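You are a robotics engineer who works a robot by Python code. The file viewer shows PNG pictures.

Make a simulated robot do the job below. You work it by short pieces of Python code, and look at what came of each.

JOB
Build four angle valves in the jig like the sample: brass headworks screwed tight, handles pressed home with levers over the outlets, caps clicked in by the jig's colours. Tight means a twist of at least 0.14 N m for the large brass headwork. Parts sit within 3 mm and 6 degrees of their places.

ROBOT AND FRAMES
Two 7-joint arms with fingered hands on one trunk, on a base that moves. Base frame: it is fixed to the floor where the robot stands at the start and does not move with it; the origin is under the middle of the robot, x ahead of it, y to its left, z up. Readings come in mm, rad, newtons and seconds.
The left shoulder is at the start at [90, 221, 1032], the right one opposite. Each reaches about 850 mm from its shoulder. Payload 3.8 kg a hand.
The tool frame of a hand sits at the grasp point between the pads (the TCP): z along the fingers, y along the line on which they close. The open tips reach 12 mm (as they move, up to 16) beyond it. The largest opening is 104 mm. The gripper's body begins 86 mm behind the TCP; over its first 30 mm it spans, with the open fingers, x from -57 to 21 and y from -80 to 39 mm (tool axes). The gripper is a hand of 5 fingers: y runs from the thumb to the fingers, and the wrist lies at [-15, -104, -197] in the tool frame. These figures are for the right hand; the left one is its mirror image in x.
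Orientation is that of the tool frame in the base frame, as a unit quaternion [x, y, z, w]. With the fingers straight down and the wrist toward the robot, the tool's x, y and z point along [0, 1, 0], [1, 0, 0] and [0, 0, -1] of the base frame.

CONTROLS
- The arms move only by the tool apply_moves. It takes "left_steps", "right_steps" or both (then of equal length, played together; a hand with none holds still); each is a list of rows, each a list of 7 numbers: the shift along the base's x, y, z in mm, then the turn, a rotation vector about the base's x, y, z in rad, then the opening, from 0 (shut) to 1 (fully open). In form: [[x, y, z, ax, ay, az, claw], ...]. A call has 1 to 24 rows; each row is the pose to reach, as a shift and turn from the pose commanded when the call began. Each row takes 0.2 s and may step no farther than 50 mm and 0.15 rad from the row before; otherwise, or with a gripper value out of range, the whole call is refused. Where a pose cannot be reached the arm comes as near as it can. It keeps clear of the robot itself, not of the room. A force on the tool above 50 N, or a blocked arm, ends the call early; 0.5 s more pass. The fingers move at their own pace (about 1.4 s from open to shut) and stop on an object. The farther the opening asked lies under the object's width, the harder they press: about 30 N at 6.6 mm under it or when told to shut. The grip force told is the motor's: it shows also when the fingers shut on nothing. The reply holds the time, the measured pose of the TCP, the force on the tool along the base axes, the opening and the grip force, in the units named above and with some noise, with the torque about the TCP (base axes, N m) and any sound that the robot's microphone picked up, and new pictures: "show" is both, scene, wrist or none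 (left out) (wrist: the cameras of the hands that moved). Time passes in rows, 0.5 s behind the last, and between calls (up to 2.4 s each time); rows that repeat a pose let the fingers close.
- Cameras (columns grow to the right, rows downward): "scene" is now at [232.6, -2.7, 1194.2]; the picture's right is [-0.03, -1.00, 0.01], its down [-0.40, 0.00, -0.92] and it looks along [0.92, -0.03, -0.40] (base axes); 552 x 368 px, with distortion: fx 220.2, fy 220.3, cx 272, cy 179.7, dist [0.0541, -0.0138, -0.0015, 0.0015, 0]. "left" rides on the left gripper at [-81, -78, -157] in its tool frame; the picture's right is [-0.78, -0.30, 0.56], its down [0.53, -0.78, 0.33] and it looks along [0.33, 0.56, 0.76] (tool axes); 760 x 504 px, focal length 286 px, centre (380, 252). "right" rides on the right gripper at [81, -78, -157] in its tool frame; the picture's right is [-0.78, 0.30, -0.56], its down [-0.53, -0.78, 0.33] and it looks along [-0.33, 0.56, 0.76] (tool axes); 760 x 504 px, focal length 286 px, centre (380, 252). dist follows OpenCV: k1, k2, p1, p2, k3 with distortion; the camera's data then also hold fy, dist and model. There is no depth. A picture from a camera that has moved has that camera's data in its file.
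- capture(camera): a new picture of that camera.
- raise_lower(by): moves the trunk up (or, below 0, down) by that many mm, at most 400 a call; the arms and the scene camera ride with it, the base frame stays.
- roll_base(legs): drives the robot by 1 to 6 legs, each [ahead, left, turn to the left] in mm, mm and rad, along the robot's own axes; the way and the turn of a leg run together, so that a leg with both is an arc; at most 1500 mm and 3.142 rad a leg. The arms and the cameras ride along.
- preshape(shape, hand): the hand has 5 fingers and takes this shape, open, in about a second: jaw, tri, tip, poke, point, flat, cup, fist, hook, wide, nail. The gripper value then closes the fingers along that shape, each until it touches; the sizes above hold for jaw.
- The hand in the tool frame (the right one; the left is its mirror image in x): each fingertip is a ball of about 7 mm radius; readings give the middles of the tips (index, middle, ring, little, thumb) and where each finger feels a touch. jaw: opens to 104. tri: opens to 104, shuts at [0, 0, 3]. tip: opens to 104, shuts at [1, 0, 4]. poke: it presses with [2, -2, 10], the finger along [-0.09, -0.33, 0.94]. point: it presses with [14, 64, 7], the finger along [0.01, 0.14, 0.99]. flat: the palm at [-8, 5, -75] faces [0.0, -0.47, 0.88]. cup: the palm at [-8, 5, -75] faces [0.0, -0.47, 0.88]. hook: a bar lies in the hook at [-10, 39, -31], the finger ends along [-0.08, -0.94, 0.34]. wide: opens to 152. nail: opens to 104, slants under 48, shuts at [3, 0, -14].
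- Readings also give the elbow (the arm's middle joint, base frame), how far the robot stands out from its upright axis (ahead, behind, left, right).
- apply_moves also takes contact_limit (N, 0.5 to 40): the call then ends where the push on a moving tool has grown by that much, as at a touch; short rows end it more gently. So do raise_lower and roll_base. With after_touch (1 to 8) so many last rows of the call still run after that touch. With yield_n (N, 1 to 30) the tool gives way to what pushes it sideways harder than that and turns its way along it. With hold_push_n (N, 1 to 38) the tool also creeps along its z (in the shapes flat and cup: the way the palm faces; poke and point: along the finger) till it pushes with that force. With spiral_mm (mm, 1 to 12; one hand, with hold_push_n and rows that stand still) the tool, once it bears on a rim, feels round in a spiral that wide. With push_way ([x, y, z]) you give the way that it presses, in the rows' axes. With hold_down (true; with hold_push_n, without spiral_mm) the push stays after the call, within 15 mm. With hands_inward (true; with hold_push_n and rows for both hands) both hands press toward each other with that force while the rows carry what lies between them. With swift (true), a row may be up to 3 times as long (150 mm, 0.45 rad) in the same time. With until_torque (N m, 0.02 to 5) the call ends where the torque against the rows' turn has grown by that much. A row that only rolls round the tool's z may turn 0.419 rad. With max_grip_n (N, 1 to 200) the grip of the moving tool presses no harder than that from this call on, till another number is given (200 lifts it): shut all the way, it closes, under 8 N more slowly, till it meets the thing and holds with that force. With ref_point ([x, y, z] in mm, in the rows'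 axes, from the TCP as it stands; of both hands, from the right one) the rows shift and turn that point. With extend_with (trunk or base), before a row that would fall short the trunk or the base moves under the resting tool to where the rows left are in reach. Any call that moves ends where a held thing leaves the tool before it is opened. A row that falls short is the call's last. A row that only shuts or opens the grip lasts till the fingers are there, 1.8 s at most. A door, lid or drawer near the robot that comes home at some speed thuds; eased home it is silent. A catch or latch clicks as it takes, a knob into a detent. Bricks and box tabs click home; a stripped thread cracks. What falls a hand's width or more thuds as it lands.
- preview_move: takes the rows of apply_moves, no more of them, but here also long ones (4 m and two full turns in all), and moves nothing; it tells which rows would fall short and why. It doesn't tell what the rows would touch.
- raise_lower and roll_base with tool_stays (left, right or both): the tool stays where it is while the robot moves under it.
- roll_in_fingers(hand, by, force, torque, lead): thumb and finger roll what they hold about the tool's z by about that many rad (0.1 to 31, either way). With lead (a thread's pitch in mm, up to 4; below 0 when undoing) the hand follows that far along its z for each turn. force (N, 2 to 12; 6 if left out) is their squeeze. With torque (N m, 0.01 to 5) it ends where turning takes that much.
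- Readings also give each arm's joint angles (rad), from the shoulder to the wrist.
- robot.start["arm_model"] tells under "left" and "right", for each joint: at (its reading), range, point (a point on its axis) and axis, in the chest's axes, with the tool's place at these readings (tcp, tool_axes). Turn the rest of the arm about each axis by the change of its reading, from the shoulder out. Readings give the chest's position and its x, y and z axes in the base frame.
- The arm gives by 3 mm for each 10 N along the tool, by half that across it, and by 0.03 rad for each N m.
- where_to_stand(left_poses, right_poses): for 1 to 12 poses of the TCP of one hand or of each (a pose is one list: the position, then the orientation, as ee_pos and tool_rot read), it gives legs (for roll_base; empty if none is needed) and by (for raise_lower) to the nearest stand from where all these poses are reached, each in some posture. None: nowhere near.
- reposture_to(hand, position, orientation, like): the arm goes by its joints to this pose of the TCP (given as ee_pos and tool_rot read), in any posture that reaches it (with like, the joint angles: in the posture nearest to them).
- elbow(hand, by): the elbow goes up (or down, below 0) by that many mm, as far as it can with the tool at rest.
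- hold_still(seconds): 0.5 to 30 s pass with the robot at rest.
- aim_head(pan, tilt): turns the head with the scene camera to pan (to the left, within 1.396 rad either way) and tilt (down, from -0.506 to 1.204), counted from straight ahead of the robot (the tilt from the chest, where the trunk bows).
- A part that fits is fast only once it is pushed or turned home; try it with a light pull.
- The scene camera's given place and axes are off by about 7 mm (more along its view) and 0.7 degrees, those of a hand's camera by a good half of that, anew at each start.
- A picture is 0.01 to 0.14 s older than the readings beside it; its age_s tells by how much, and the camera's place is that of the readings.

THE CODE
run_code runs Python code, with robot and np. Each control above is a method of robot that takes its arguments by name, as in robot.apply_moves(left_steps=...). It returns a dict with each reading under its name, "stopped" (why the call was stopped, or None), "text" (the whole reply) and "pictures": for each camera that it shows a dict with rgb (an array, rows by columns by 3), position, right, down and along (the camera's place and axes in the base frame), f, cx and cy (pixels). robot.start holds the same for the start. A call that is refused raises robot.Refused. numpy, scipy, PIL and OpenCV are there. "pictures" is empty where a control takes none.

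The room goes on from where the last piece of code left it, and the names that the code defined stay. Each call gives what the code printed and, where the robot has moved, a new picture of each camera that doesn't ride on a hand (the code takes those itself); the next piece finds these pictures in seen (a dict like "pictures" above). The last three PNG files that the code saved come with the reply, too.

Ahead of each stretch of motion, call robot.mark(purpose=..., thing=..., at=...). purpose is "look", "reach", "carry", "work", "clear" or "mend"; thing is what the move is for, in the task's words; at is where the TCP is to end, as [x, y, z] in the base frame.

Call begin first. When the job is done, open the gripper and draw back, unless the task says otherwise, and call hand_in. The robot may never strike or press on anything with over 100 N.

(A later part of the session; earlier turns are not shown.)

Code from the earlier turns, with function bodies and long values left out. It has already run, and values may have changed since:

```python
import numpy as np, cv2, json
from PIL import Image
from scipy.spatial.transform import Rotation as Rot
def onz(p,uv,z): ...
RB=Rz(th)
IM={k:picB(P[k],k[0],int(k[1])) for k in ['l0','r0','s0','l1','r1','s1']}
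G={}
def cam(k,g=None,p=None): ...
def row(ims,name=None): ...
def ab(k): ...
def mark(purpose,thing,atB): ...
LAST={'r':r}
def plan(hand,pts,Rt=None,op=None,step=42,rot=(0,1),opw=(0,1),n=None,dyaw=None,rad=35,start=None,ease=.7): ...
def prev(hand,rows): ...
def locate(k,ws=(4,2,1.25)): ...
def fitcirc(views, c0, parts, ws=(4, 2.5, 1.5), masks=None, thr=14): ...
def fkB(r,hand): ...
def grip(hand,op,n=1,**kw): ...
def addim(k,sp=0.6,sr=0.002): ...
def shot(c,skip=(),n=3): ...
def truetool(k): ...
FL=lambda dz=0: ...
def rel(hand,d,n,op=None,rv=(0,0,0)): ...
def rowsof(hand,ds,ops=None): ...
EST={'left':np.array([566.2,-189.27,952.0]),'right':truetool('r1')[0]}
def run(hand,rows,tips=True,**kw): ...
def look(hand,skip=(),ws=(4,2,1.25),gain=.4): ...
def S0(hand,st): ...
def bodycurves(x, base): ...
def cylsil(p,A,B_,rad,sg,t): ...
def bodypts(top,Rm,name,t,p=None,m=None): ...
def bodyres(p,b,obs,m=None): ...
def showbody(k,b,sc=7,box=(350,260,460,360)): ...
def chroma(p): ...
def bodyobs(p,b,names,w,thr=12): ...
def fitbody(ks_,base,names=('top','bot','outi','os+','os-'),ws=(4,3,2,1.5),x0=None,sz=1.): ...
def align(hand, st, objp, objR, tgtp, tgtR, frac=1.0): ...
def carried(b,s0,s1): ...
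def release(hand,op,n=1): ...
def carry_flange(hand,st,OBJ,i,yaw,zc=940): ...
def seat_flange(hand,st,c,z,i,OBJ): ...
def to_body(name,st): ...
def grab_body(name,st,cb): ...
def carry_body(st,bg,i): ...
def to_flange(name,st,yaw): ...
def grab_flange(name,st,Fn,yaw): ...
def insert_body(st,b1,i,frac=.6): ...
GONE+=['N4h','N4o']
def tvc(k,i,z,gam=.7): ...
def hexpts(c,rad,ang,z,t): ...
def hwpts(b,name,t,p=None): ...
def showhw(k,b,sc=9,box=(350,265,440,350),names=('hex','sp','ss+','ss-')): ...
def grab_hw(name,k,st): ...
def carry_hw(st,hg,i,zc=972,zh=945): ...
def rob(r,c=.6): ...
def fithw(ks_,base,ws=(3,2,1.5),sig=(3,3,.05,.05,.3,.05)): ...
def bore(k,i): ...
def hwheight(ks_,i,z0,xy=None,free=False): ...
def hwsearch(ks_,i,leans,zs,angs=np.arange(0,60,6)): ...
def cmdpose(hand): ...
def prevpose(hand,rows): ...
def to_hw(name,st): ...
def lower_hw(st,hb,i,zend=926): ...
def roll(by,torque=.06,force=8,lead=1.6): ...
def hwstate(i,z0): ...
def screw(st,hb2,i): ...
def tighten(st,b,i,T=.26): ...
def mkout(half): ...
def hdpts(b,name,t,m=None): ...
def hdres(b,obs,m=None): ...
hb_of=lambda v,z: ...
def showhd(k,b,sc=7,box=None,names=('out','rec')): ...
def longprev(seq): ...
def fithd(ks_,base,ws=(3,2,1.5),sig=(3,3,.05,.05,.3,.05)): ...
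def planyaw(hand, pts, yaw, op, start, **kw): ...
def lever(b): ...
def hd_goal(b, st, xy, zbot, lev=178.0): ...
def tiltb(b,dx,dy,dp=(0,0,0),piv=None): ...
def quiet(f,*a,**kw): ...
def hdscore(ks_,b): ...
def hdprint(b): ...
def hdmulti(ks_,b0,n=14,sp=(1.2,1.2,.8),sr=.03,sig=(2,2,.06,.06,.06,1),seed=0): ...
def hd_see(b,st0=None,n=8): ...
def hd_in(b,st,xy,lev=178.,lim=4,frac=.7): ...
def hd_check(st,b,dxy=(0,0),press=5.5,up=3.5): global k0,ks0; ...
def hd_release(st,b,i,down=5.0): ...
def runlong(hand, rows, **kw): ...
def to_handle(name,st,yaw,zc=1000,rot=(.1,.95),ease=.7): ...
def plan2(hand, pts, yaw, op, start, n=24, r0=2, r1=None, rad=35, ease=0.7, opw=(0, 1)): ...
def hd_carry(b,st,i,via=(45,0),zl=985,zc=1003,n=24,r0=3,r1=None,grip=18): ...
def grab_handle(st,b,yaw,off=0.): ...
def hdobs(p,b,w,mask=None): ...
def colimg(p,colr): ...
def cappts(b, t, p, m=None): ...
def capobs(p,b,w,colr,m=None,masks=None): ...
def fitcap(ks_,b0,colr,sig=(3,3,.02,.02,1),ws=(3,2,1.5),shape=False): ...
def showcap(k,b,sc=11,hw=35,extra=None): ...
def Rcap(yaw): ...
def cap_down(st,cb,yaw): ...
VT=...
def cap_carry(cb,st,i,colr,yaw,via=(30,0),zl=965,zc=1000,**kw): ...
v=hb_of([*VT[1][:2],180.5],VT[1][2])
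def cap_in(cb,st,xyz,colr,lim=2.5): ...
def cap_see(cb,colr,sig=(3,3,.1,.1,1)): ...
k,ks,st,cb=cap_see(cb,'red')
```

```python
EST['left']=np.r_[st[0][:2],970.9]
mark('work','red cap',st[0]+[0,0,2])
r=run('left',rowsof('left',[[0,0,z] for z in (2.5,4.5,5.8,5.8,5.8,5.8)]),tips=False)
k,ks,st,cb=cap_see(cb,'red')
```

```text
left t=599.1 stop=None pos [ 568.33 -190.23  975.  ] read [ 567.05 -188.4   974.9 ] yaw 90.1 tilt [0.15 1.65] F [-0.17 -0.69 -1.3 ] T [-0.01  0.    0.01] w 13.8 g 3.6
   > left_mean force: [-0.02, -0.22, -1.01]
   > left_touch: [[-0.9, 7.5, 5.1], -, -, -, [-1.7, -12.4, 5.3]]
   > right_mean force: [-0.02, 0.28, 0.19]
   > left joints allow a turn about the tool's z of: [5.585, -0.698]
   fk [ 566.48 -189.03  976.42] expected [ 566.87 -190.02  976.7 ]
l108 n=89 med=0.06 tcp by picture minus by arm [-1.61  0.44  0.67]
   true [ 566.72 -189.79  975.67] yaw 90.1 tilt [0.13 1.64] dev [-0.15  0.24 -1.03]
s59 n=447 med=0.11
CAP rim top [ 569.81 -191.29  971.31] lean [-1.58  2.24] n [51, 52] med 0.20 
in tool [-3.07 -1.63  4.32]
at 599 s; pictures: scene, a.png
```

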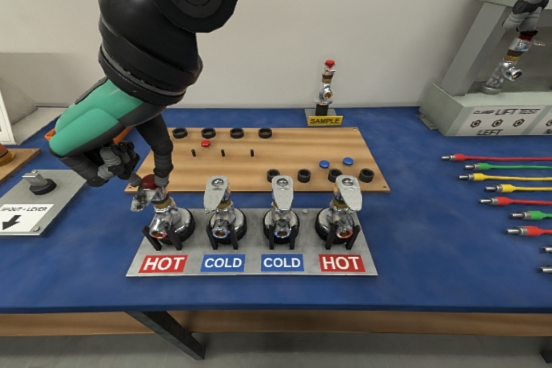

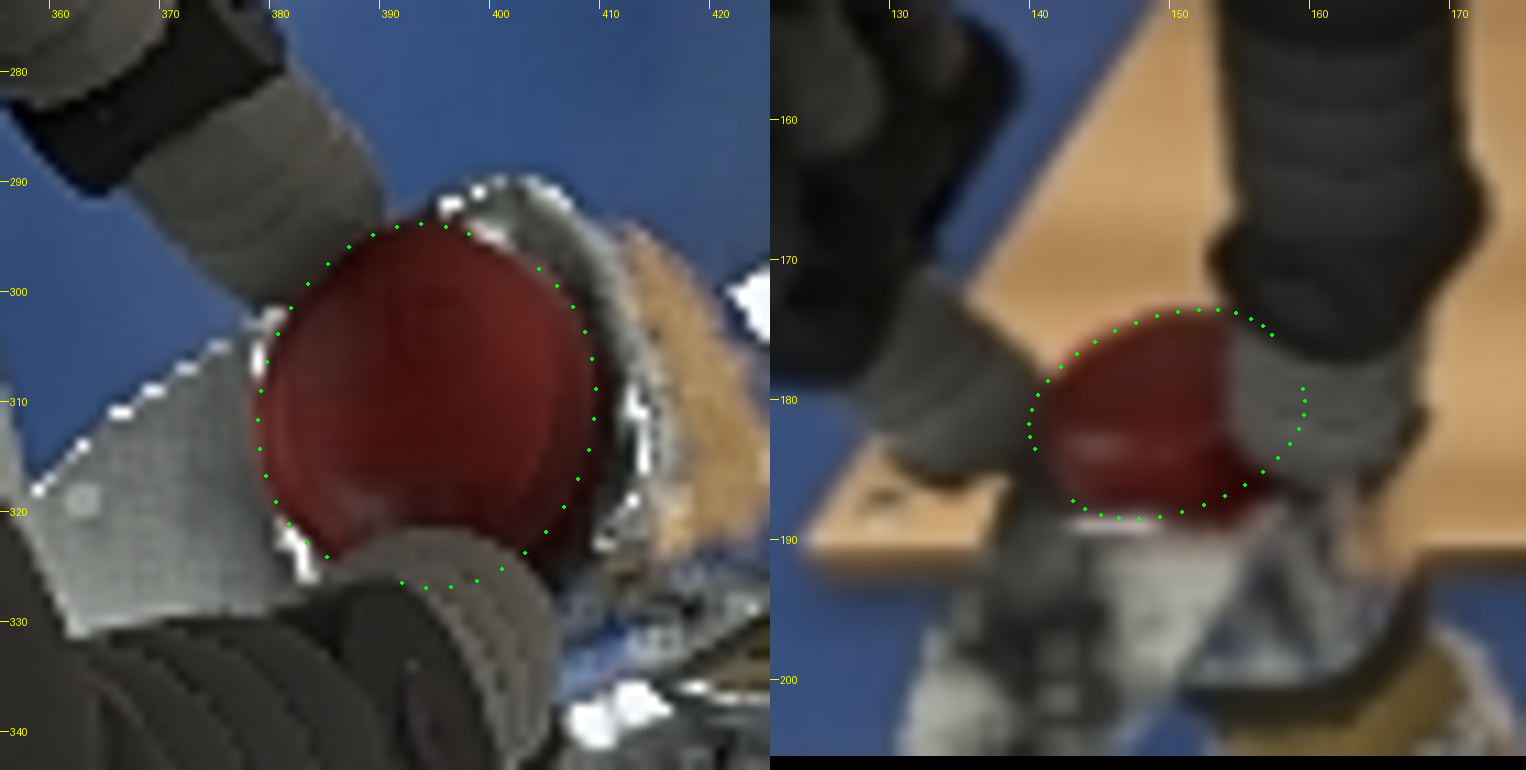

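```python
mark('clear','red cap',st[0])
r=run('left',rowsof('left',[[0,0,-.8]]*2,[.33]*2),tips=False)
k,ks,st,cb=cap_see(cb,'red')
print({n:round(float(v),1) for n,v in G.items() if n[0]!='e'})
p=cam('l102')
for uv in [(495,277),(562,388),(660,212)]: print(uv,onz(p,np.array(uv,float),872))
Image.fromarray(IM['l88']['rgb']).crop((330,100,700,330)).resize((1110,690)).save('b.png')
p=cam('l88')
for uv in [(402,134),(452,152),(523,175),(634,212),(424,196)]: print(uv,onz(p,np.array(uv,float),868))
```

```text
left t=601.0 stop=None pos [ 565.22 -189.74  974.83] read [ 566.06 -189.51  976.  ] yaw 90.0 tilt [0.09 1.82] F [0.45 0.04 0.5 ] T [ 0.01  0.02 -0.03] w 31.8 g 0.0
   > left joints allow a turn about the tool's z of: [5.585, -0.524]
   fk [ 565.64 -189.51  975.91] expected [ 566.81 -189.93  975.49]
l109 n=88 med=0.07 tcp by picture minus by arm [1.02 0.09 0.54]
   true [ 566.24 -189.65  975.36] yaw 90.1 tilt [0.2  1.56] dev [-0.57  0.28 -0.13]
s60 n=451 med=0.11
CAP rim top [ 570.27 -192.6   971.47] lean [ 1.2  -3.77] n [60, 65] med 0.31 
in tool [-4.02 -3.06  3.83]
{'ml0': -1.2, 'ml1': -4.1, 'ml2': -2.2, 'ml3': 0.0, 'ml4': -0.0, 'ml5': -0.0, 'mr0': -1.6, 'mr1': 1.8, 'mr2': -0.6, 'mr3': -0.0, 'mr4': 0.0, 'mr5': -0.0, 'ms0': 4.6, 'ms1': -3.4, 'ms2': -0.6, 'ms3': 0.0, 'ms4': 0.0, 'ms5': 0.0, 'o0': 0.1, 'o1': 0.4, 'o2': -0.0, 'boardFL_0': 665.1, 'boardFL_1': -72.4, 'boardFL_2': 855.2, 'boardFR_0': 663.0, 'boardFR_1': -568.3, 'boardFR_2': 855.6, 'boardBR_0': 877.2, 'boardBR_1': -568.7, 'boardBR_2': 856.3, 'red1_0': 698.9, 'red1_1': -94.0, 'red1_2': 863.6, 'red2_0': 805.8, 'red2_1': -190.2, 'red2_2': 863.4, 'blue1_0': 725.8, 'blue1_1': -460.9, 'blue1_2': 864.9, 'jigFL_0': 495.7, 'jigFL_1': -143.9, 'jigFL_2': 855.2, 'jigBL_0': 612.8, 'jigBL_1': -144.3, 'jigBL_2': 855.3, 'nest1_0':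 570.4, 'nest1_1': -189.5, 'nest1_2': 873.6, 'nest2_0': 570.6, 'nest2_1': -275.8, 'nest2_2': 872.9, 'nest3_0': 568.9, 'nest3_1': -360.8, 'nest3_2': 873.2, 'body4top_0': 851.2, 'body4top_1': -331.9, 'body4top_2': 921.7, 'hw1top_0': 688.6, 'hw1top_1': -351.3, 'hw1top_2': 905.0, 'samplecap_0': 955.9, 'samplecap_1': -491.1, 'samplecap_2': 993.0, 'boardBL_0': 880.2, 'boardBL_1': -72.8, 'boardBL_2': 854.6, 'jigFR_0': 494.1, 'jigFR_1': -495.4, 'jigFR_2': 856.6, 'jigBR_0': 611.0, 'jigBR_1': -496.2, 'jigBR_2': 856.2, 'ja': 569.8, 'jb': -320.7, 'jy': -0.0, 'sp': 85.9, 'jf': -75.0, 'jk': 41.1, 'jw': 175.1, 'zj': 859.0, 'zt': 851.5, 'lf': -71.8, 'lk': -46.1, 'lw': 30.8, 'rh': 13.0, 'zh': 873.7, 'ro': 29.8, 'zo': 876.7, 'ba': 769.4, 'bb': -321.3, 'by': -0.0, 'bd': 114.2, 'bw': 254.0, 'zb': 858.9, 'rc': 10.9, 'zc1': 867.8, 'zc0': 867.6, 'rk': 12.7, 'rb': 17.3, 'rbh': 9.6, 'zbt': 924.4, 'C1a': 697.0, 'C1b': -95.4, 'C2a': 803.3, 'C2b': -191.4, 'C3a': 724.6, 'C3b': -461.3, 'C4a': 733.5, 'C4b': -514.0, 'H1a': 687.5, 'H1b': -352.0, 'H2a': 687.4, 'H2b': -414.0, 'H3a': 687.2, 'H3b': -476.0, 'H4a': 687.0, 'H4b': -537.9, 'B1a': 850.2, 'B1b': -117.0, 'B2a': 850.0, 'B2b': -188.9, 'B3a': 849.7, 'B3b': -260.8, 'B4a': 849.4, 'B4b': -332.6, 'F1a': 792.6, 'F1b': -140.2, 'F2a': 716.2, 'F2b': -189.8, 'F3a': 777.0, 'F3b': -353.4, 'F4a': 806.2, 'F4b': -516.7, 'rf1': 25.0, 'zf1': 865.1, 'rf0': 26.0, 'zf0': 856.0, 'rfh': 12.9, 'zfh': 867.6}
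(495, 277) [ 766.59 -106.59  872.  ]
(562, 388) [ 765.63 -172.55  872.  ]
(660, 212) [ 850.32 -118.52  872.  ]
(402, 134) [ 852.62 -118.68  868.  ]
(452, 152) [ 851.   -190.88  868.  ]
(523, 175) [ 851.25 -261.38  868.  ]
(634, 212) [ 850.91 -333.37  868.  ]
(424, 196) [ 803.57 -194.03  868.  ]
at 601 s; pictures: scene, a.png, b.png
```

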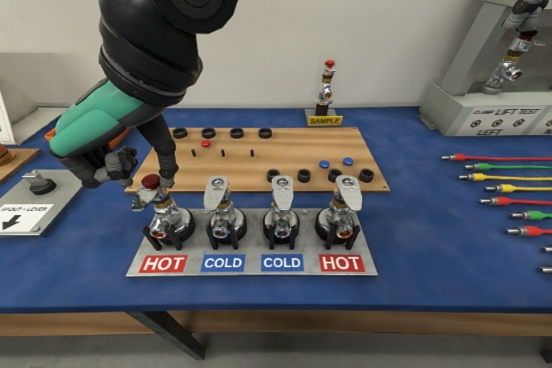

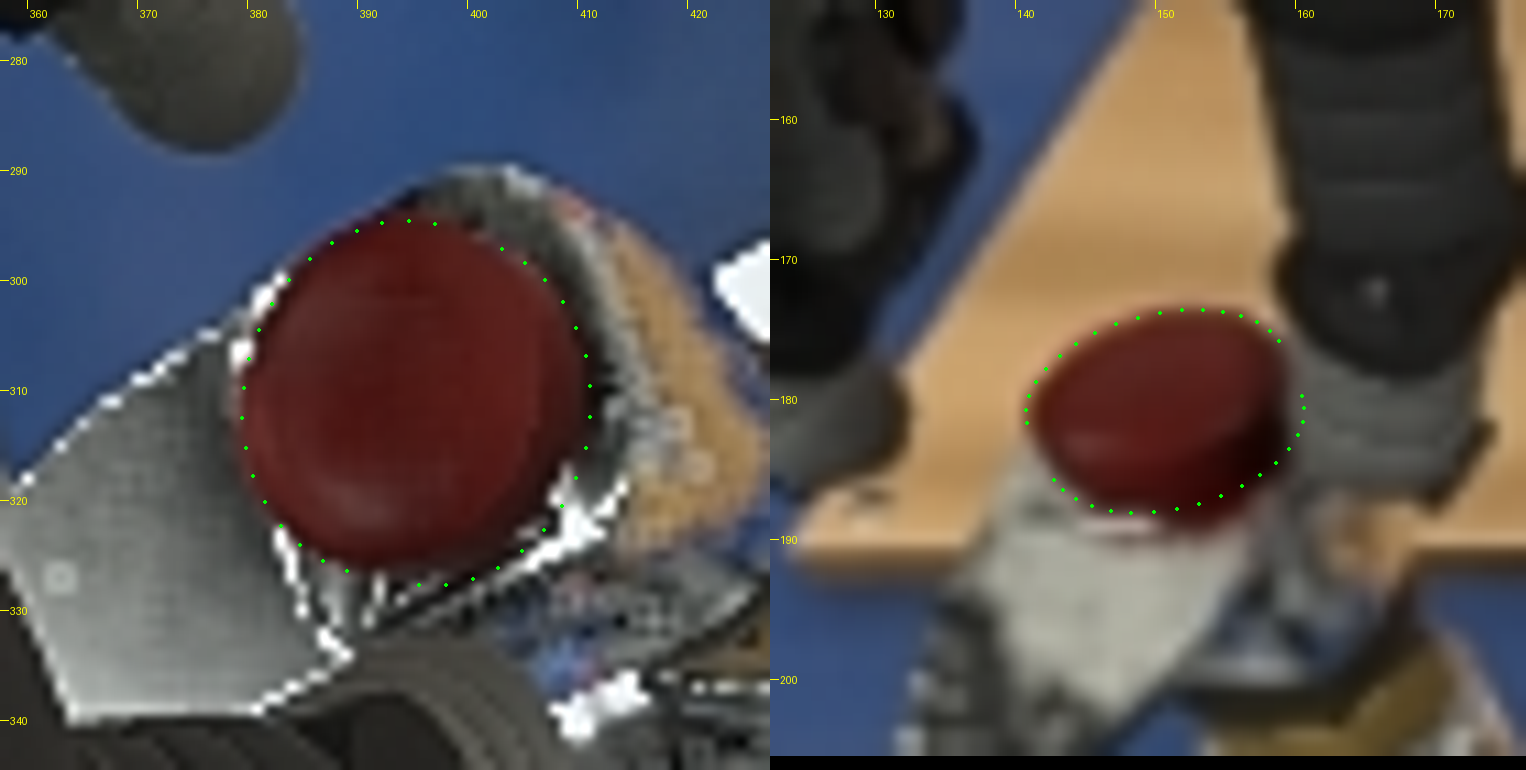

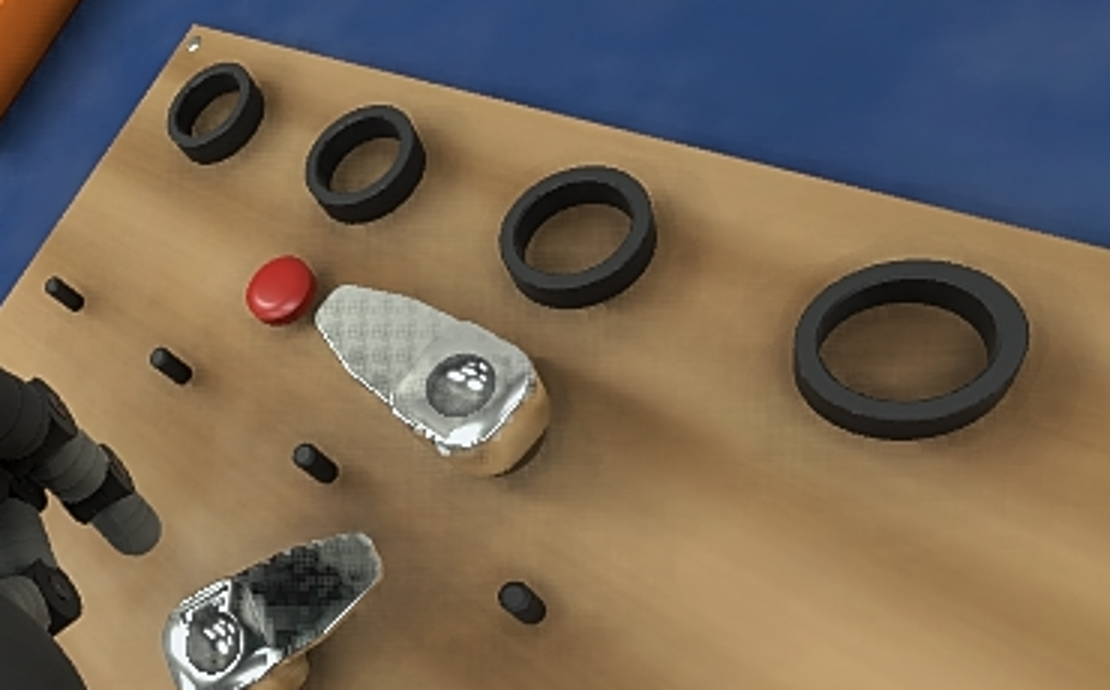

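```python
def to_cap(name,colr,st,yaw,zc=1002,back=(-18,0),**kw):
    tgt=np.r_[ab(name),892]
    rows=plan('left',[np.r_[EST['left'][:2],zc],np.r_[tgt[:2]+back,975],tgt],Rcap(yaw),.33,start=S0('left',st),step=38,rot=(.2,.9),**kw)
    print(np.round([np.r_[RB.T@np.array(x[:3])+EST['left'],np.degrees(x[5])] for x in rows[:5]],0))
    assert 'every row' in prev('left',rows+[list(np.array(rows[-1])+[0,0,-22,0,0,0,0])])
    mark('reach',colr+' cap',tgt); r=run('left',rows,tips=False)
    k,s=look('left',gain=.6); ks=shot('scene'); locate(ks)
    cb=fitcap([k],(np.r_[ab(name),867.8],np.eye(3)),colr,sig=(3,3,.001,.001,.01))
    row([showcap(k,cb),showcap(ks,cb,22,17)],'a.png'); Image.fromarray(IM[k]['rgb']).save('b.png')
    return k,ks,s,cb
k,ks,st,cb=to_cap('C2','red',st,55)
```

```text
[[ 567. -190.  988.    0.]
 [ 580. -190.  998.    0.]
 [ 606. -190.  997.   -2.]
 [ 637. -190.  993.   -5.]
 [ 670. -191.  989.   -9.]]
preview: 13 every row is in reach
left fingertips at the last pose, as now bent (base frame): [[822.0, 147.0, 867.0], [807.0, 121.0, 920.0], [790.0, 120.0, 926.0], [779.0, 121.0, 933.0], [811.0, 99.0, 867.0]]
left t=604.0 stop=None pos [ 803.71 -190.83  894.25] read [ 803.23 -189.9   894.9 ] yaw 55.2 tilt [0.76 1.5 ] F [ 0.24 -0.74  0.  ] T [0.02 0.01 0.01] w 31.8 g 0.0
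   > left joints allow a turn about the tool's z of: [2.793, -0.873]
   fk [ 803.42 -190.24  896.62] expected [ 803.3  -191.45  892.  ]
l110 n=58 med=0.08 tcp by picture minus by arm [ 0.25 -0.62  0.3 ]
   true [ 803.97 -191.45  894.56] yaw 55.3 tilt [0.54 1.79] dev [ 0.67 -0.    2.56]
s61 n=439 med=0.08
CAP rim top [ 803.52 -191.5   867.8 ] lean [-0.  0.] n [71] med 0.11
at 604 s; pictures: scene, a.png, b.png
```

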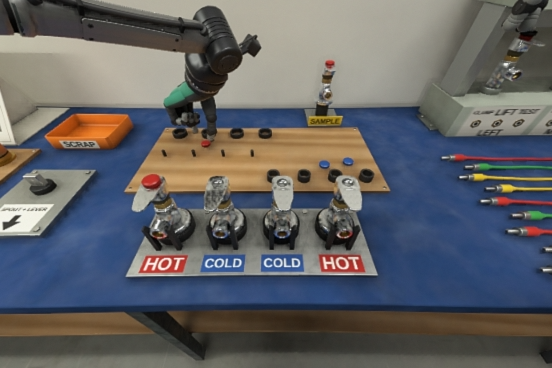

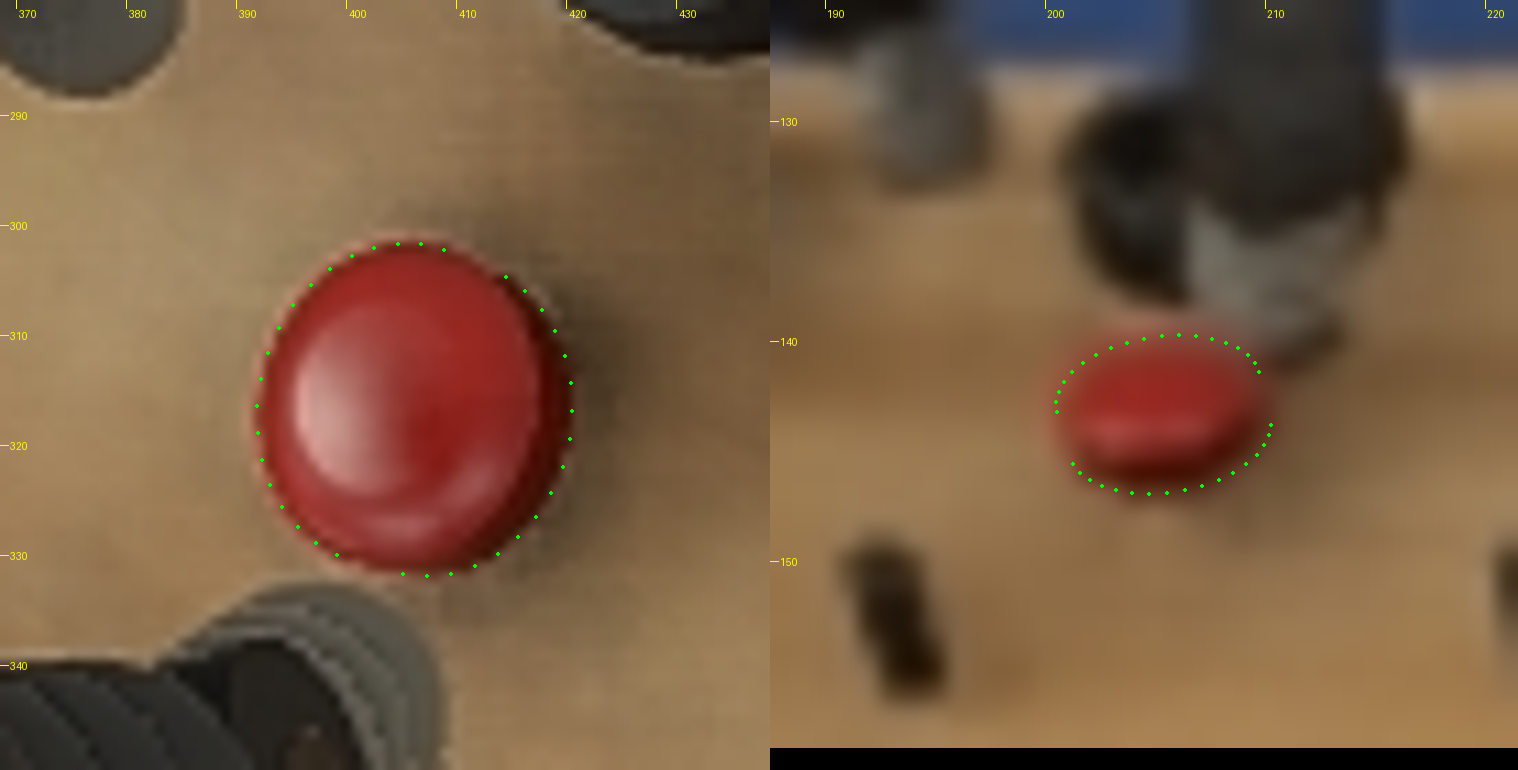

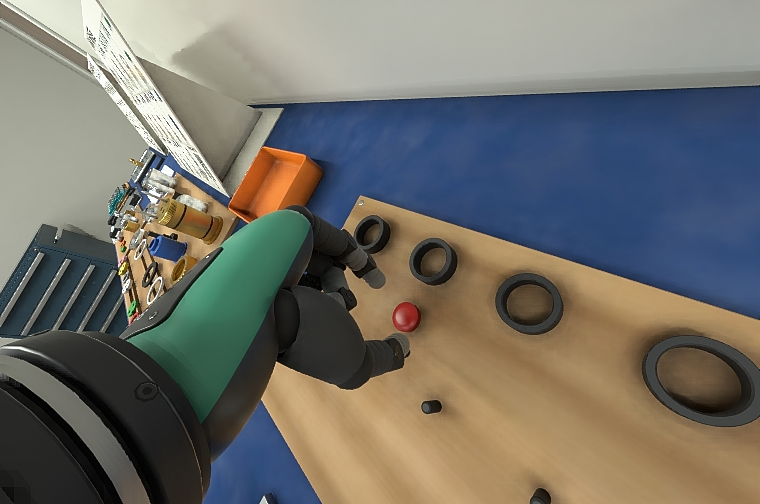

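```python
def cap_down(st,cb,yaw,name,colr):
    R_=Rcap(yaw); tgt=np.r_[cb[0][:2]-R_[:2,0]*.2+R_[:2,1]*.7,868.5]; mark('reach',colr+' cap',tgt+[0,0,2])
    s=(st[0]*.6+EST['left']*.4,st[1])
    rv=Rot.from_matrix(R_@st[1].T).as_rotvec(); d=tgt-s[0]
    ds=[np.r_[d[:2]*f,d[2]*g,rv*f] for f,g in((.6,.2),(1,.4),(1,.6),(1,.75),(1,.88),(1,1))]
    r=run('left',rowsof('left',ds),contact_limit=2,tips=False)
    GONE.add(name) if isinstance(GONE,set) else GONE.append(name)
    k,s=look('left'); c2=fitcap([k],cb,colr,sig=(3,3,.001,.001,.01)); it=s[1].T@(c2[0]-s[0]); print('in tool',it)
    return k,s,c2,it
def cap_close(st,cb,colr,it):
    d=st[1]@np.array([it[0]-.2,0,0])*(abs(it[0]-.2)>.9); d[2]=0
    r=run('left',rowsof('left',[d]*4,[0]*4),max_grip_n=8)
    k,s=look('left'); ks=shot('scene'); locate(ks)
    c2=fitcap([k],cb,colr,sig=(3,3,.02,.02,.05)); print('in tool',s[1].T@(c2[0]-s[0]))
    T=np.array(LAST['r']['left_fingertips'])[[0,4]]; print('tips',s[0]+T@s[1].T)
    row([showcap(k,c2),showcap(ks,c2,14,27)],'a.png'); return k,s,c2
k,st,cb,it=cap_down(st,cb,55,'C2','red')
if abs(it[0])<2.2 and abs(it[1])<3.5 and 2.3<it[2]<4.3 and LAST['r']['stopped']: k,st,cb=cap_close(st,cb,'red',it)
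else: showcap(k,cb).save('a.png')
```

```text
left t=605.8 stop=stopped in row 6 (left hand): the force on the tool changed by as much as was asked; the commanded pose now lies on the row's line, as far along as the tool got pos [ 801.95 -190.29  871.51] read [ 801.8  -189.97  869.9 ] yaw 54.7 tilt [1.18 0.93] F [ 0.02 -0.76  1.7 ] T [-0.01  0.   -0.02] w 34.5 g 0.0
   > left_touch: [-, -, -, -, [-3.0, -28.7, 11.6]]
   > left joints allow a turn about the tool's z of: [2.967, -1.047]
   > stopped in row 6 (left hand): the force on the tool changed by as much as was asked; the commanded pose now lies on the row's line, as far along as the tool got
   fk [ 801.84 -190.2   872.77] expected [ 803.93 -191.04  872.19]
l111 n=57 med=0.09 tcp by picture minus by arm [ 0.28 -0.28 -0.27]
   true [ 802.23 -190.57  871.24] yaw 54.8 tilt [0.95 1.07] dev [-1.7   0.47 -0.95]
CAP rim top [ 803.45 -191.3   867.8 ] lean [-0.    0.01] n [69] med 0.11 
in tool [-1.41  0.02  3.44]
left t=607.0 stop=None pos [ 803.53 -192.14  871.64] read [ 802.44 -190.01  870.7 ] yaw 54.8 tilt [1.28 0.96] F [-0.73 -0.46  0.1 ] T [0.02 0.02 0.04] w 17.9 g 8.4
   tips [[0.1, 17.1, 4.4], [9.9, -2.8, -46.9], [25.3, -6.8, -54.9], [36.3, -7.3, -61.5], [0.0, -17.5, 2.9]] q [2.316, 0.335, -2.189, 1.396, 1.456, -1.454, 1.95]
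   > left_mean force: [0.3, -0.31, 0.91]
   > left_touch: [[-0.8, 10.3, 4.8], -, -, -, [-0.2, -12.9, 3.9]]
   > right_mean force: [-0.14, -0.02, -0.32]
   > left joints allow a turn about the tool's z of: [2.967, -1.047]
   fk [ 802.5  -190.52  871.71] expected [ 804.56 -191.78  871.81]
l112 n=56 med=0.10 tcp by picture minus by arm [-0.21  0.23 -0.31]
   true [ 803.31 -191.91  871.33] yaw 54.8 tilt [1.   1.16] dev [-1.25 -0.13 -0.48]
s62 n=433 med=0.11
CAP rim top [ 803.39 -191.5   867.8 ] lean [0.35 0.82] n [57] med 0.11 
in tool [0.18 0.28 3.54]
tips [[ 813.15 -177.79  867.39]
 [ 793.29 -206.15  867.97]]
at 607 s; pictures: scene, a.png
```

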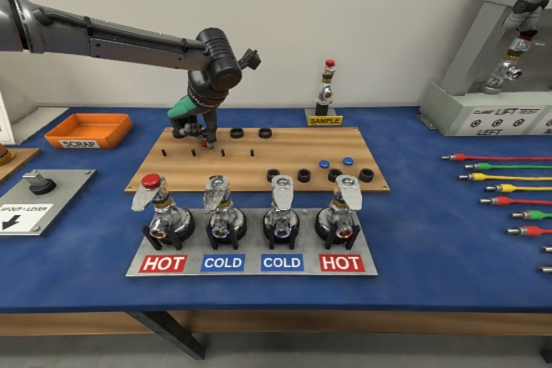

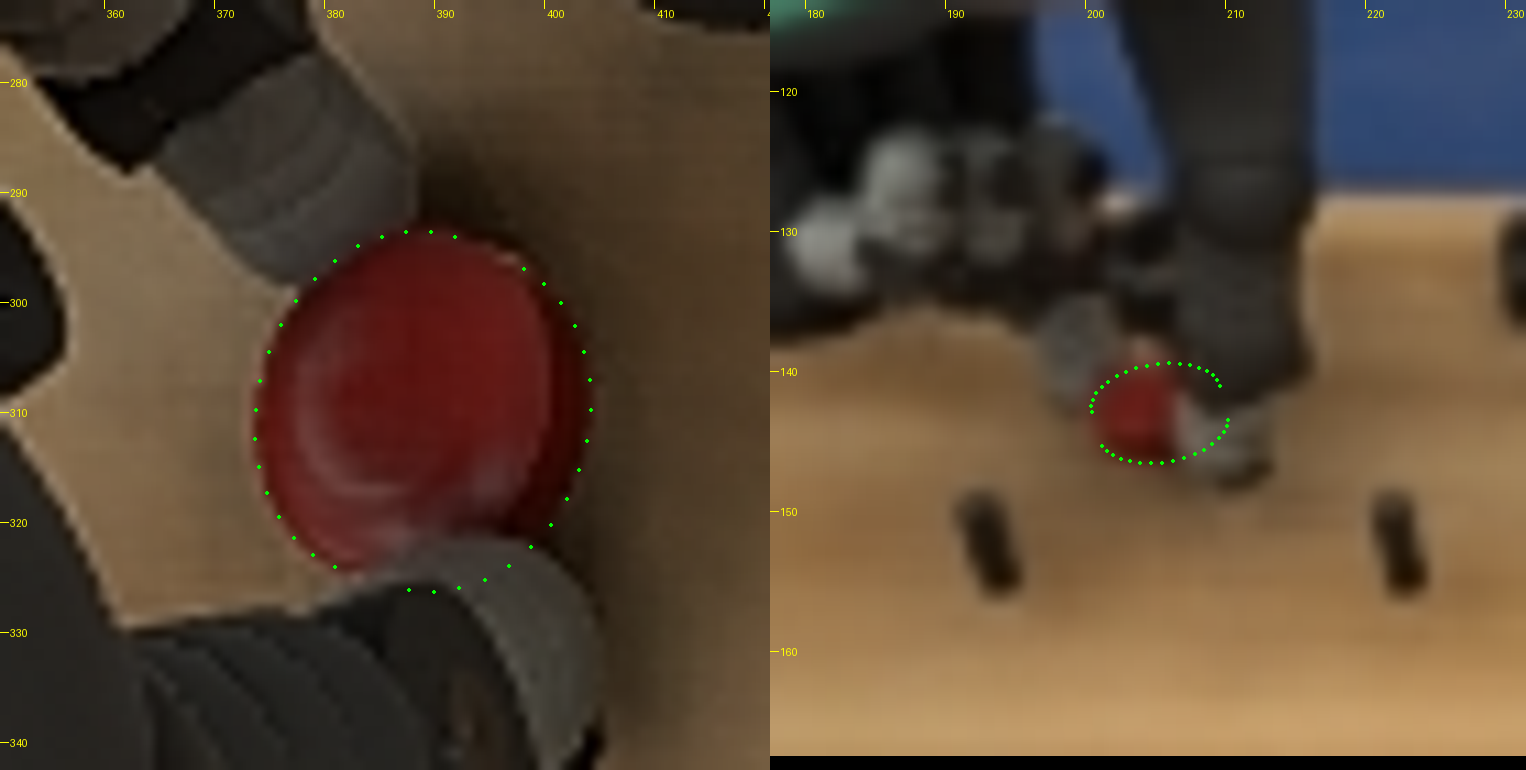

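```python
def cap_carry(cb,st,i,colr,yaw,via=(30,0),zl=965,zc=1000,n=None):
    R_=Rcap(yaw); D=R_@st[1].T; pg=np.r_[VT[i][:2],VT[i][2]+13.5]+D@(st[0]-cb[0]); e=EST['left'].copy()
    s=(e+[0,0,16],st[1]); pts=[np.r_[e[:2],zl],np.r_[pg[:2]+via,zc],pg]
    rows=plan2('left',pts,R_,0.,s,n=n,r0=0,rad=45,ease=.6) if n else plan('left',pts,R_,0.,start=s,step=38,rad=45,ease=.6)
    rows=[[0,0,8,0,0,0,0.],[0,0,16,0,0,0,0.]]+[[x[0],x[1],x[2]+16]+x[3:] for x in rows]
    print(np.round([np.r_[RB.T@np.array(x[:3])+e,np.degrees(x[5])] for x in rows[-6:]],0))
    assert len(rows)<=24 and 'every row' in prev('left',rows)
    mark('carry',colr+' cap',pg); r=run('left',rows,tips=False)
    k,s=look('left',gain=.6); ks=shot('scene'); locate(ks)
    c2=fitcap([k,ks],carried(cb,st,s),colr,sig=(3,3,.05,.05,.5)); print('in tool',s[1].T@(c2[0]-s[0]),'stem',c2[0]-8.8*c2[1][:,2])
    row([showcap(k,c2),showcap(ks,c2,14,27)],'a.png')
    v=hdmulti([k,ks],hb_of([*VT[i][:2],178.3],VT[i][2]),n=6,sp=(.7,.7,0),sr=.01,sig=(2,2,.01,.01,.03,.05))
    row([showhd(k,v,7,names=('out','rec','bot')),showhd(ks,v,10,names=('out','rec','bot'))],'b.png')
    return k,ks,s,c2,v
cb=(cb[0],np.eye(3))
k,ks,st,cb,v=cap_carry(cb,st,4,'red',-90,via=(32,22),n=20)
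```

```text
[[ 627. -397.  995. -111.]
 [ 613. -412.  997. -118.]
 [ 599. -426.  996. -126.]
 [ 587. -436.  992. -133.]
 [ 577. -443.  987. -141.]
 [ 569. -449.  983. -145.]]
preview: 22 every row is in reach
left fingertips at the last pose, as now bent (base frame): [[702.0, -218.0, 979.0], [703.0, -195.0, 1029.0], [716.0, -185.0, 1037.0], [726.0, -180.0, 1044.0], [690.0, -187.0, 979.0]]
left t=611.8 stop=None pos [ 569.18 -447.67  983.16] read [ 568.   -447.45  982.5 ] yaw -90.0 tilt [-0.24 -1.92] F [0.13 0.06 0.7 ] T [-0.01  0.    0.  ] w 19.4 g 8.4
   > left_touch: [[-1.0, 10.9, 4.0], -, -, -, [0.1, -11.2, 4.5]]
   > left joints allow a turn about the tool's z of: [2.094, -2.443]
   fk [ 569.14 -447.4   983.46] expected [ 569.42 -448.51  982.73]
l113 n=112 med=0.07 tcp by picture minus by arm [-0.45  1.18 -0.15]
   true [ 568.73 -446.49  983.01] yaw -90.0 tilt [-0.2  -1.88] dev [-0.69  2.02  0.28]
s63 n=392 med=0.11
CAP rim top [ 568.13 -447.14  979.52] lean [-1.98 -4.12] n [54, 61] med 0.21 
in tool [-0.58  0.54  3.51] stem [ 568.43 -446.51  970.75]
scores [73, 73, 73, 72, 71, 70]
HANDLE top [ 570.11 -448.48  965.71] lean [-1.28  0.49] lever 179.5 bottom [ 570.81 -448.75  934.22]
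HANDLE top [ 569.99 -448.62  965.71] lean [-1.43  0.14] lever 179.2 bottom [ 570.78 -448.7   934.22]
at 612 s; pictures: scene, a.png, b.png
```

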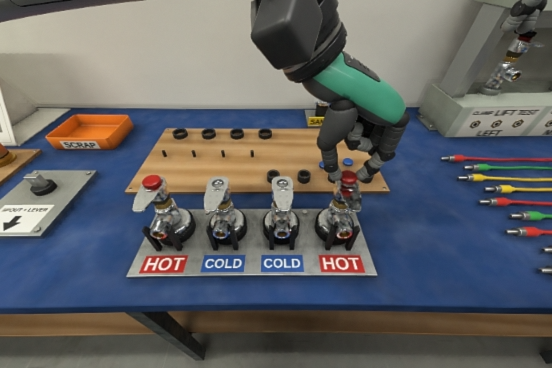

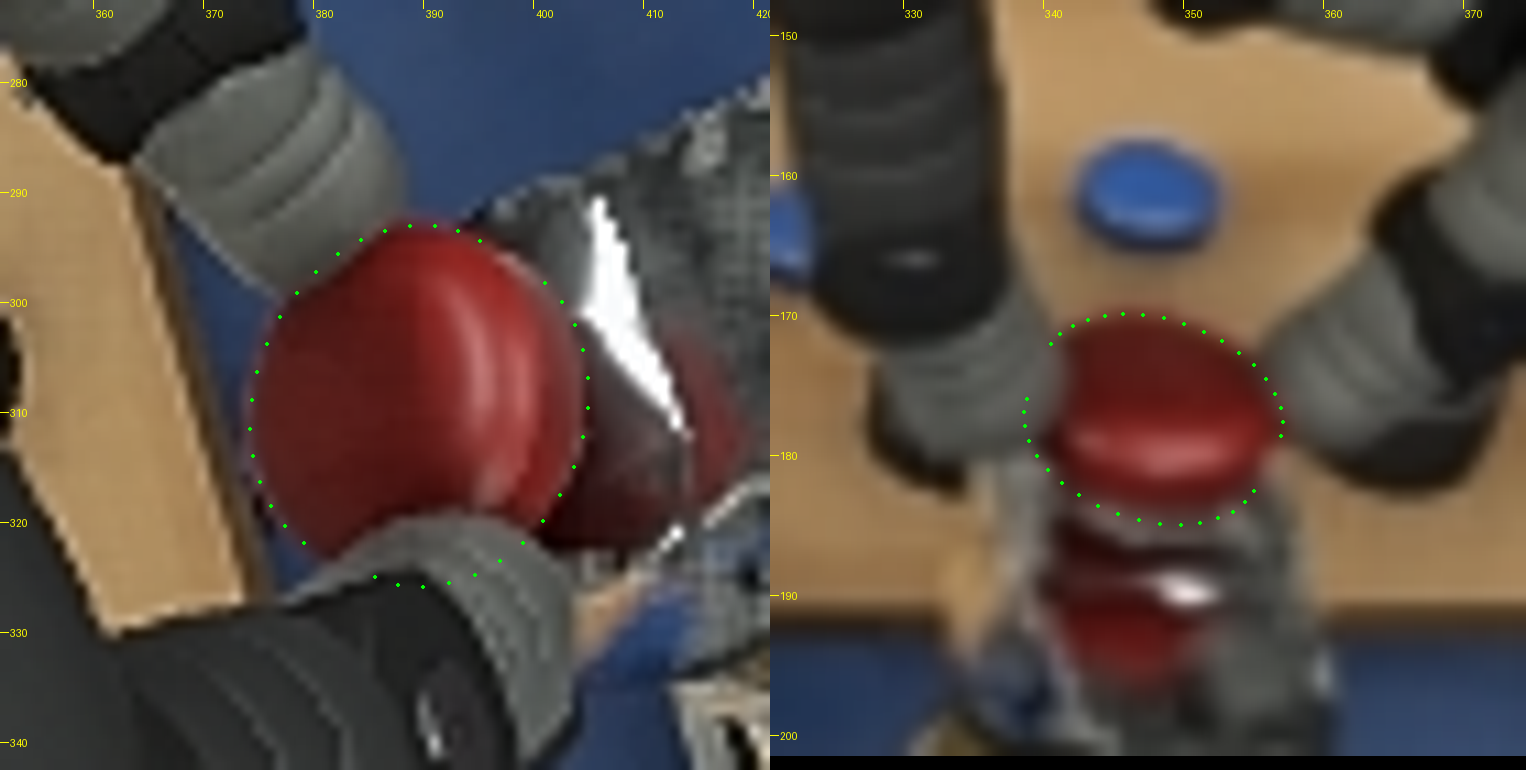

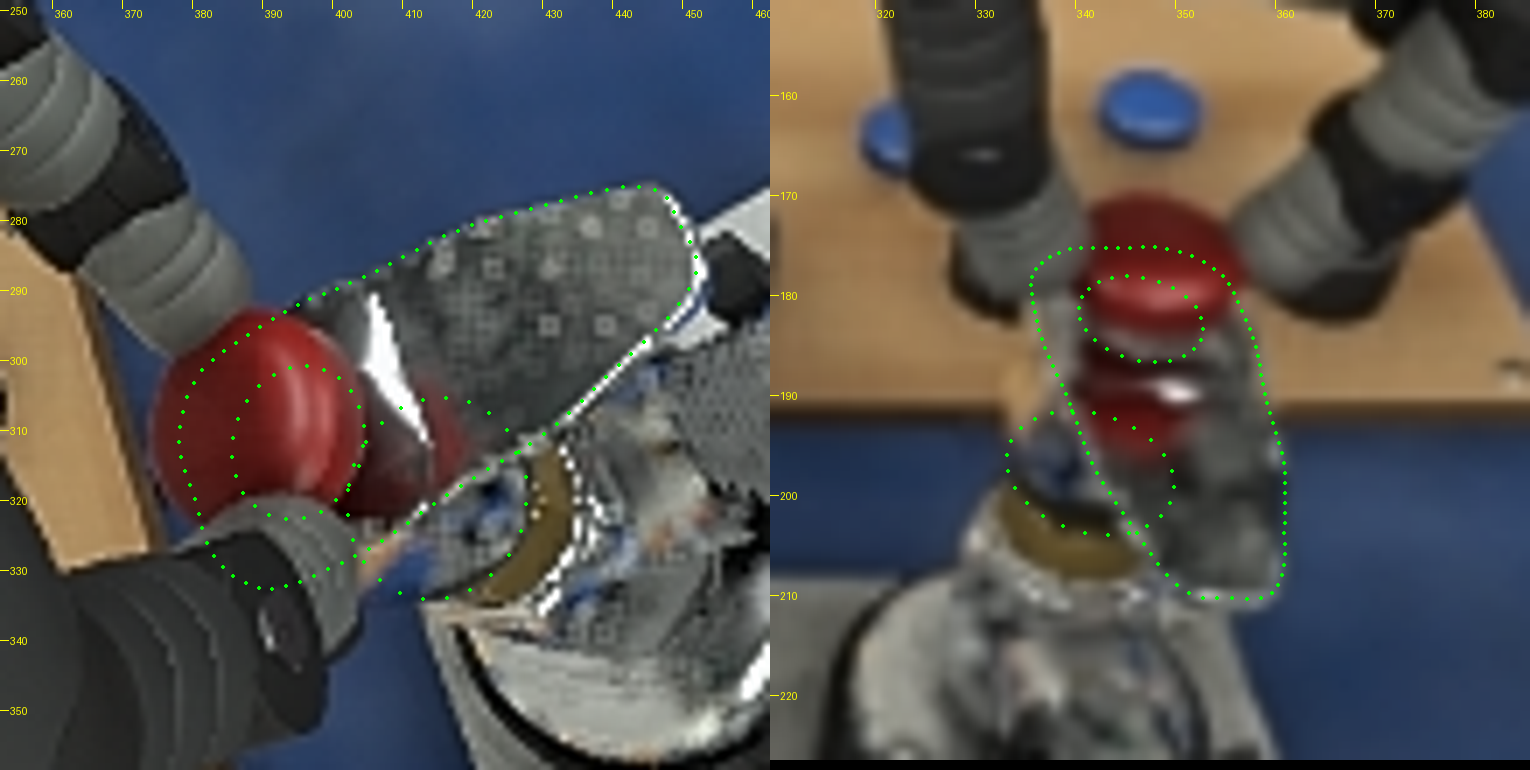

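```python
cb=fitcap([k,ks],(cb[0],np.eye(3)),'red',sig=(3,3,.015,.015,.5))
k,ks,st,cb=cap_in(cb,st,np.array([569.7,-448.8,965.7]),'red')
```

```text
CAP rim top [ 568.14 -446.88  979.69] lean [ 0.03 -0.92] n [53, 60] med 0.22 
shift [ 1.56 -2.06  0.  ] gap 5.189977864249386
left t=613.6 stop=stopped in row 6 (left hand): the force on the tool changed by as much as was asked; the commanded pose now lies on the row's line, as far along as the tool got pos [ 569.87 -450.42  975.95] read [ 573.3  -449.79  976.5 ] yaw -89.8 tilt [-0.22 -1.89] F [-1.09  0.76  0.8 ] T [ 0.03  0.02 -0.06] w 19.6 g 7.8
   tips [[-0.8, 15.4, 4.3], [7.8, -2.2, -58.3], [24.7, -3.5, -64.8], [37.7, -5.1, -70.3], [-1.2, -16.2, 3.5]] q [2.175, 0.45, -1.562, 1.801, 2.047, -0.986, -0.23]
   > left_touch: [[-0.3, 11.3, 4.5], -, -, -, [-0.2, -11.1, 3.5]]
   > left joints allow a turn about the tool's z of: [2.094, -2.443]
   > stopped in row 6 (left hand): the force on the tool changed by as much as was asked; the commanded pose now lies on the row's line, as far along as the tool got
   fk [ 570.38 -452.22  975.37] expected [ 570.56 -449.36  975.66]
l114 n=101 med=0.06 tcp by picture minus by arm [ 1.11  0.43 -0.29]
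   true [ 570.99 -449.99  975.67] yaw -89.8 tilt [-0.22 -2.  ] dev [ 0.42 -0.62  0.01]
s64 n=404 med=0.11
CAP rim top [ 569.96 -451.18  971.49] lean [-7.18 -6.18] n [56, 54] med 0.26 
in tool [-1.01  1.04  4.22] stem [ 571.06 -450.23  962.81]
at 614 s; pictures: scene, a.png
```

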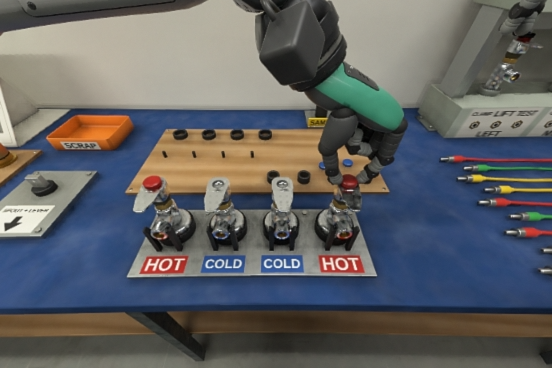

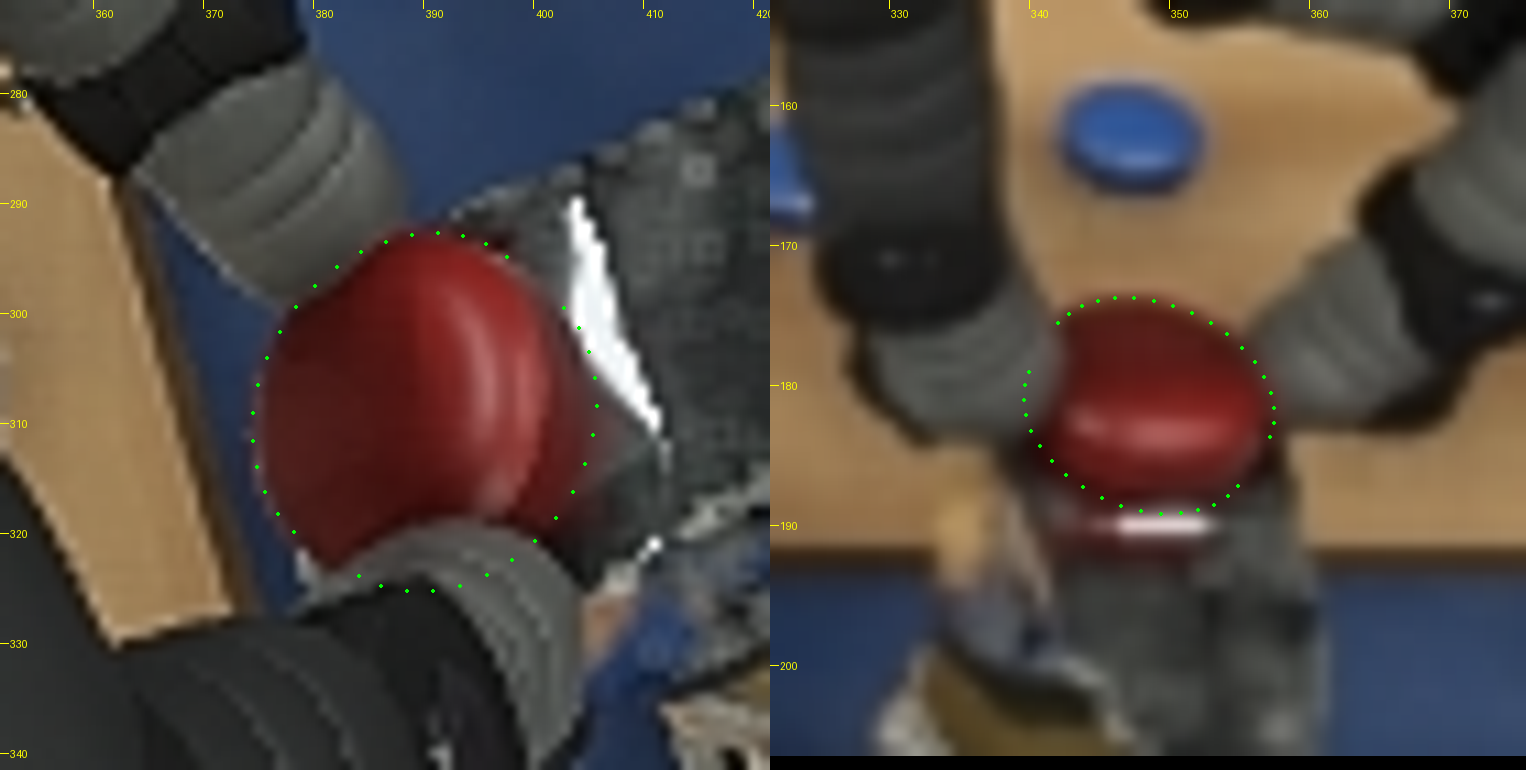

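```python
mark('work','red cap',st[0]-[0,0,1.5])
r=run('left',rowsof('left',[[-.6,1.1,-z] for z in (1.2,2.4,3.6,4.7,4.7,4.7)]),contact_limit=12,tips=False)
k,ks,st,cb=cap_see((cb[0]+[-.5,1.5,0],np.eye(3)),'red',sig=(3,3,.015,.015,.5))
```

```text
left t=615.0 stop=None pos [ 569.46 -448.53  973.82] read [ 571.04 -448.45  973.5 ] yaw -89.8 tilt [-0.17 -2.1 ] F [ 0.59 -0.13  8.9 ] T [ 0.05 -0.02  0.  ] w 20.1 g 7.5
   > left_mean force: [-0.03, 0.54, 8.38]
   > left_touch: [[-1.6, 12.3, 5.5], -, -, -, [-1.4, -12.6, 4.8]]
   > right_mean force: [-0.34, -0.03, -0.14]
   > left joints allow a turn about the tool's z of: [2.443, -2.618]
   > heard: snap
   fk [ 571.25 -447.89  973.9 ] expected [ 570.13 -448.51  970.96]
l115 n=101 med=0.06 tcp by picture minus by arm [0.36 0.03 0.19]
   true [ 569.82 -448.5   974.02] yaw -89.8 tilt [-0.09 -2.11] dev [-0.31  0.01  3.05]
s65 n=392 med=0.08
CAP rim top [ 569.12 -449.08  970.85] lean [ 0.33 -0.57] n [58, 46] med 0.18 
in tool [-0.69  0.45  3.19]
at 615 s; pictures: scene, a.png
```

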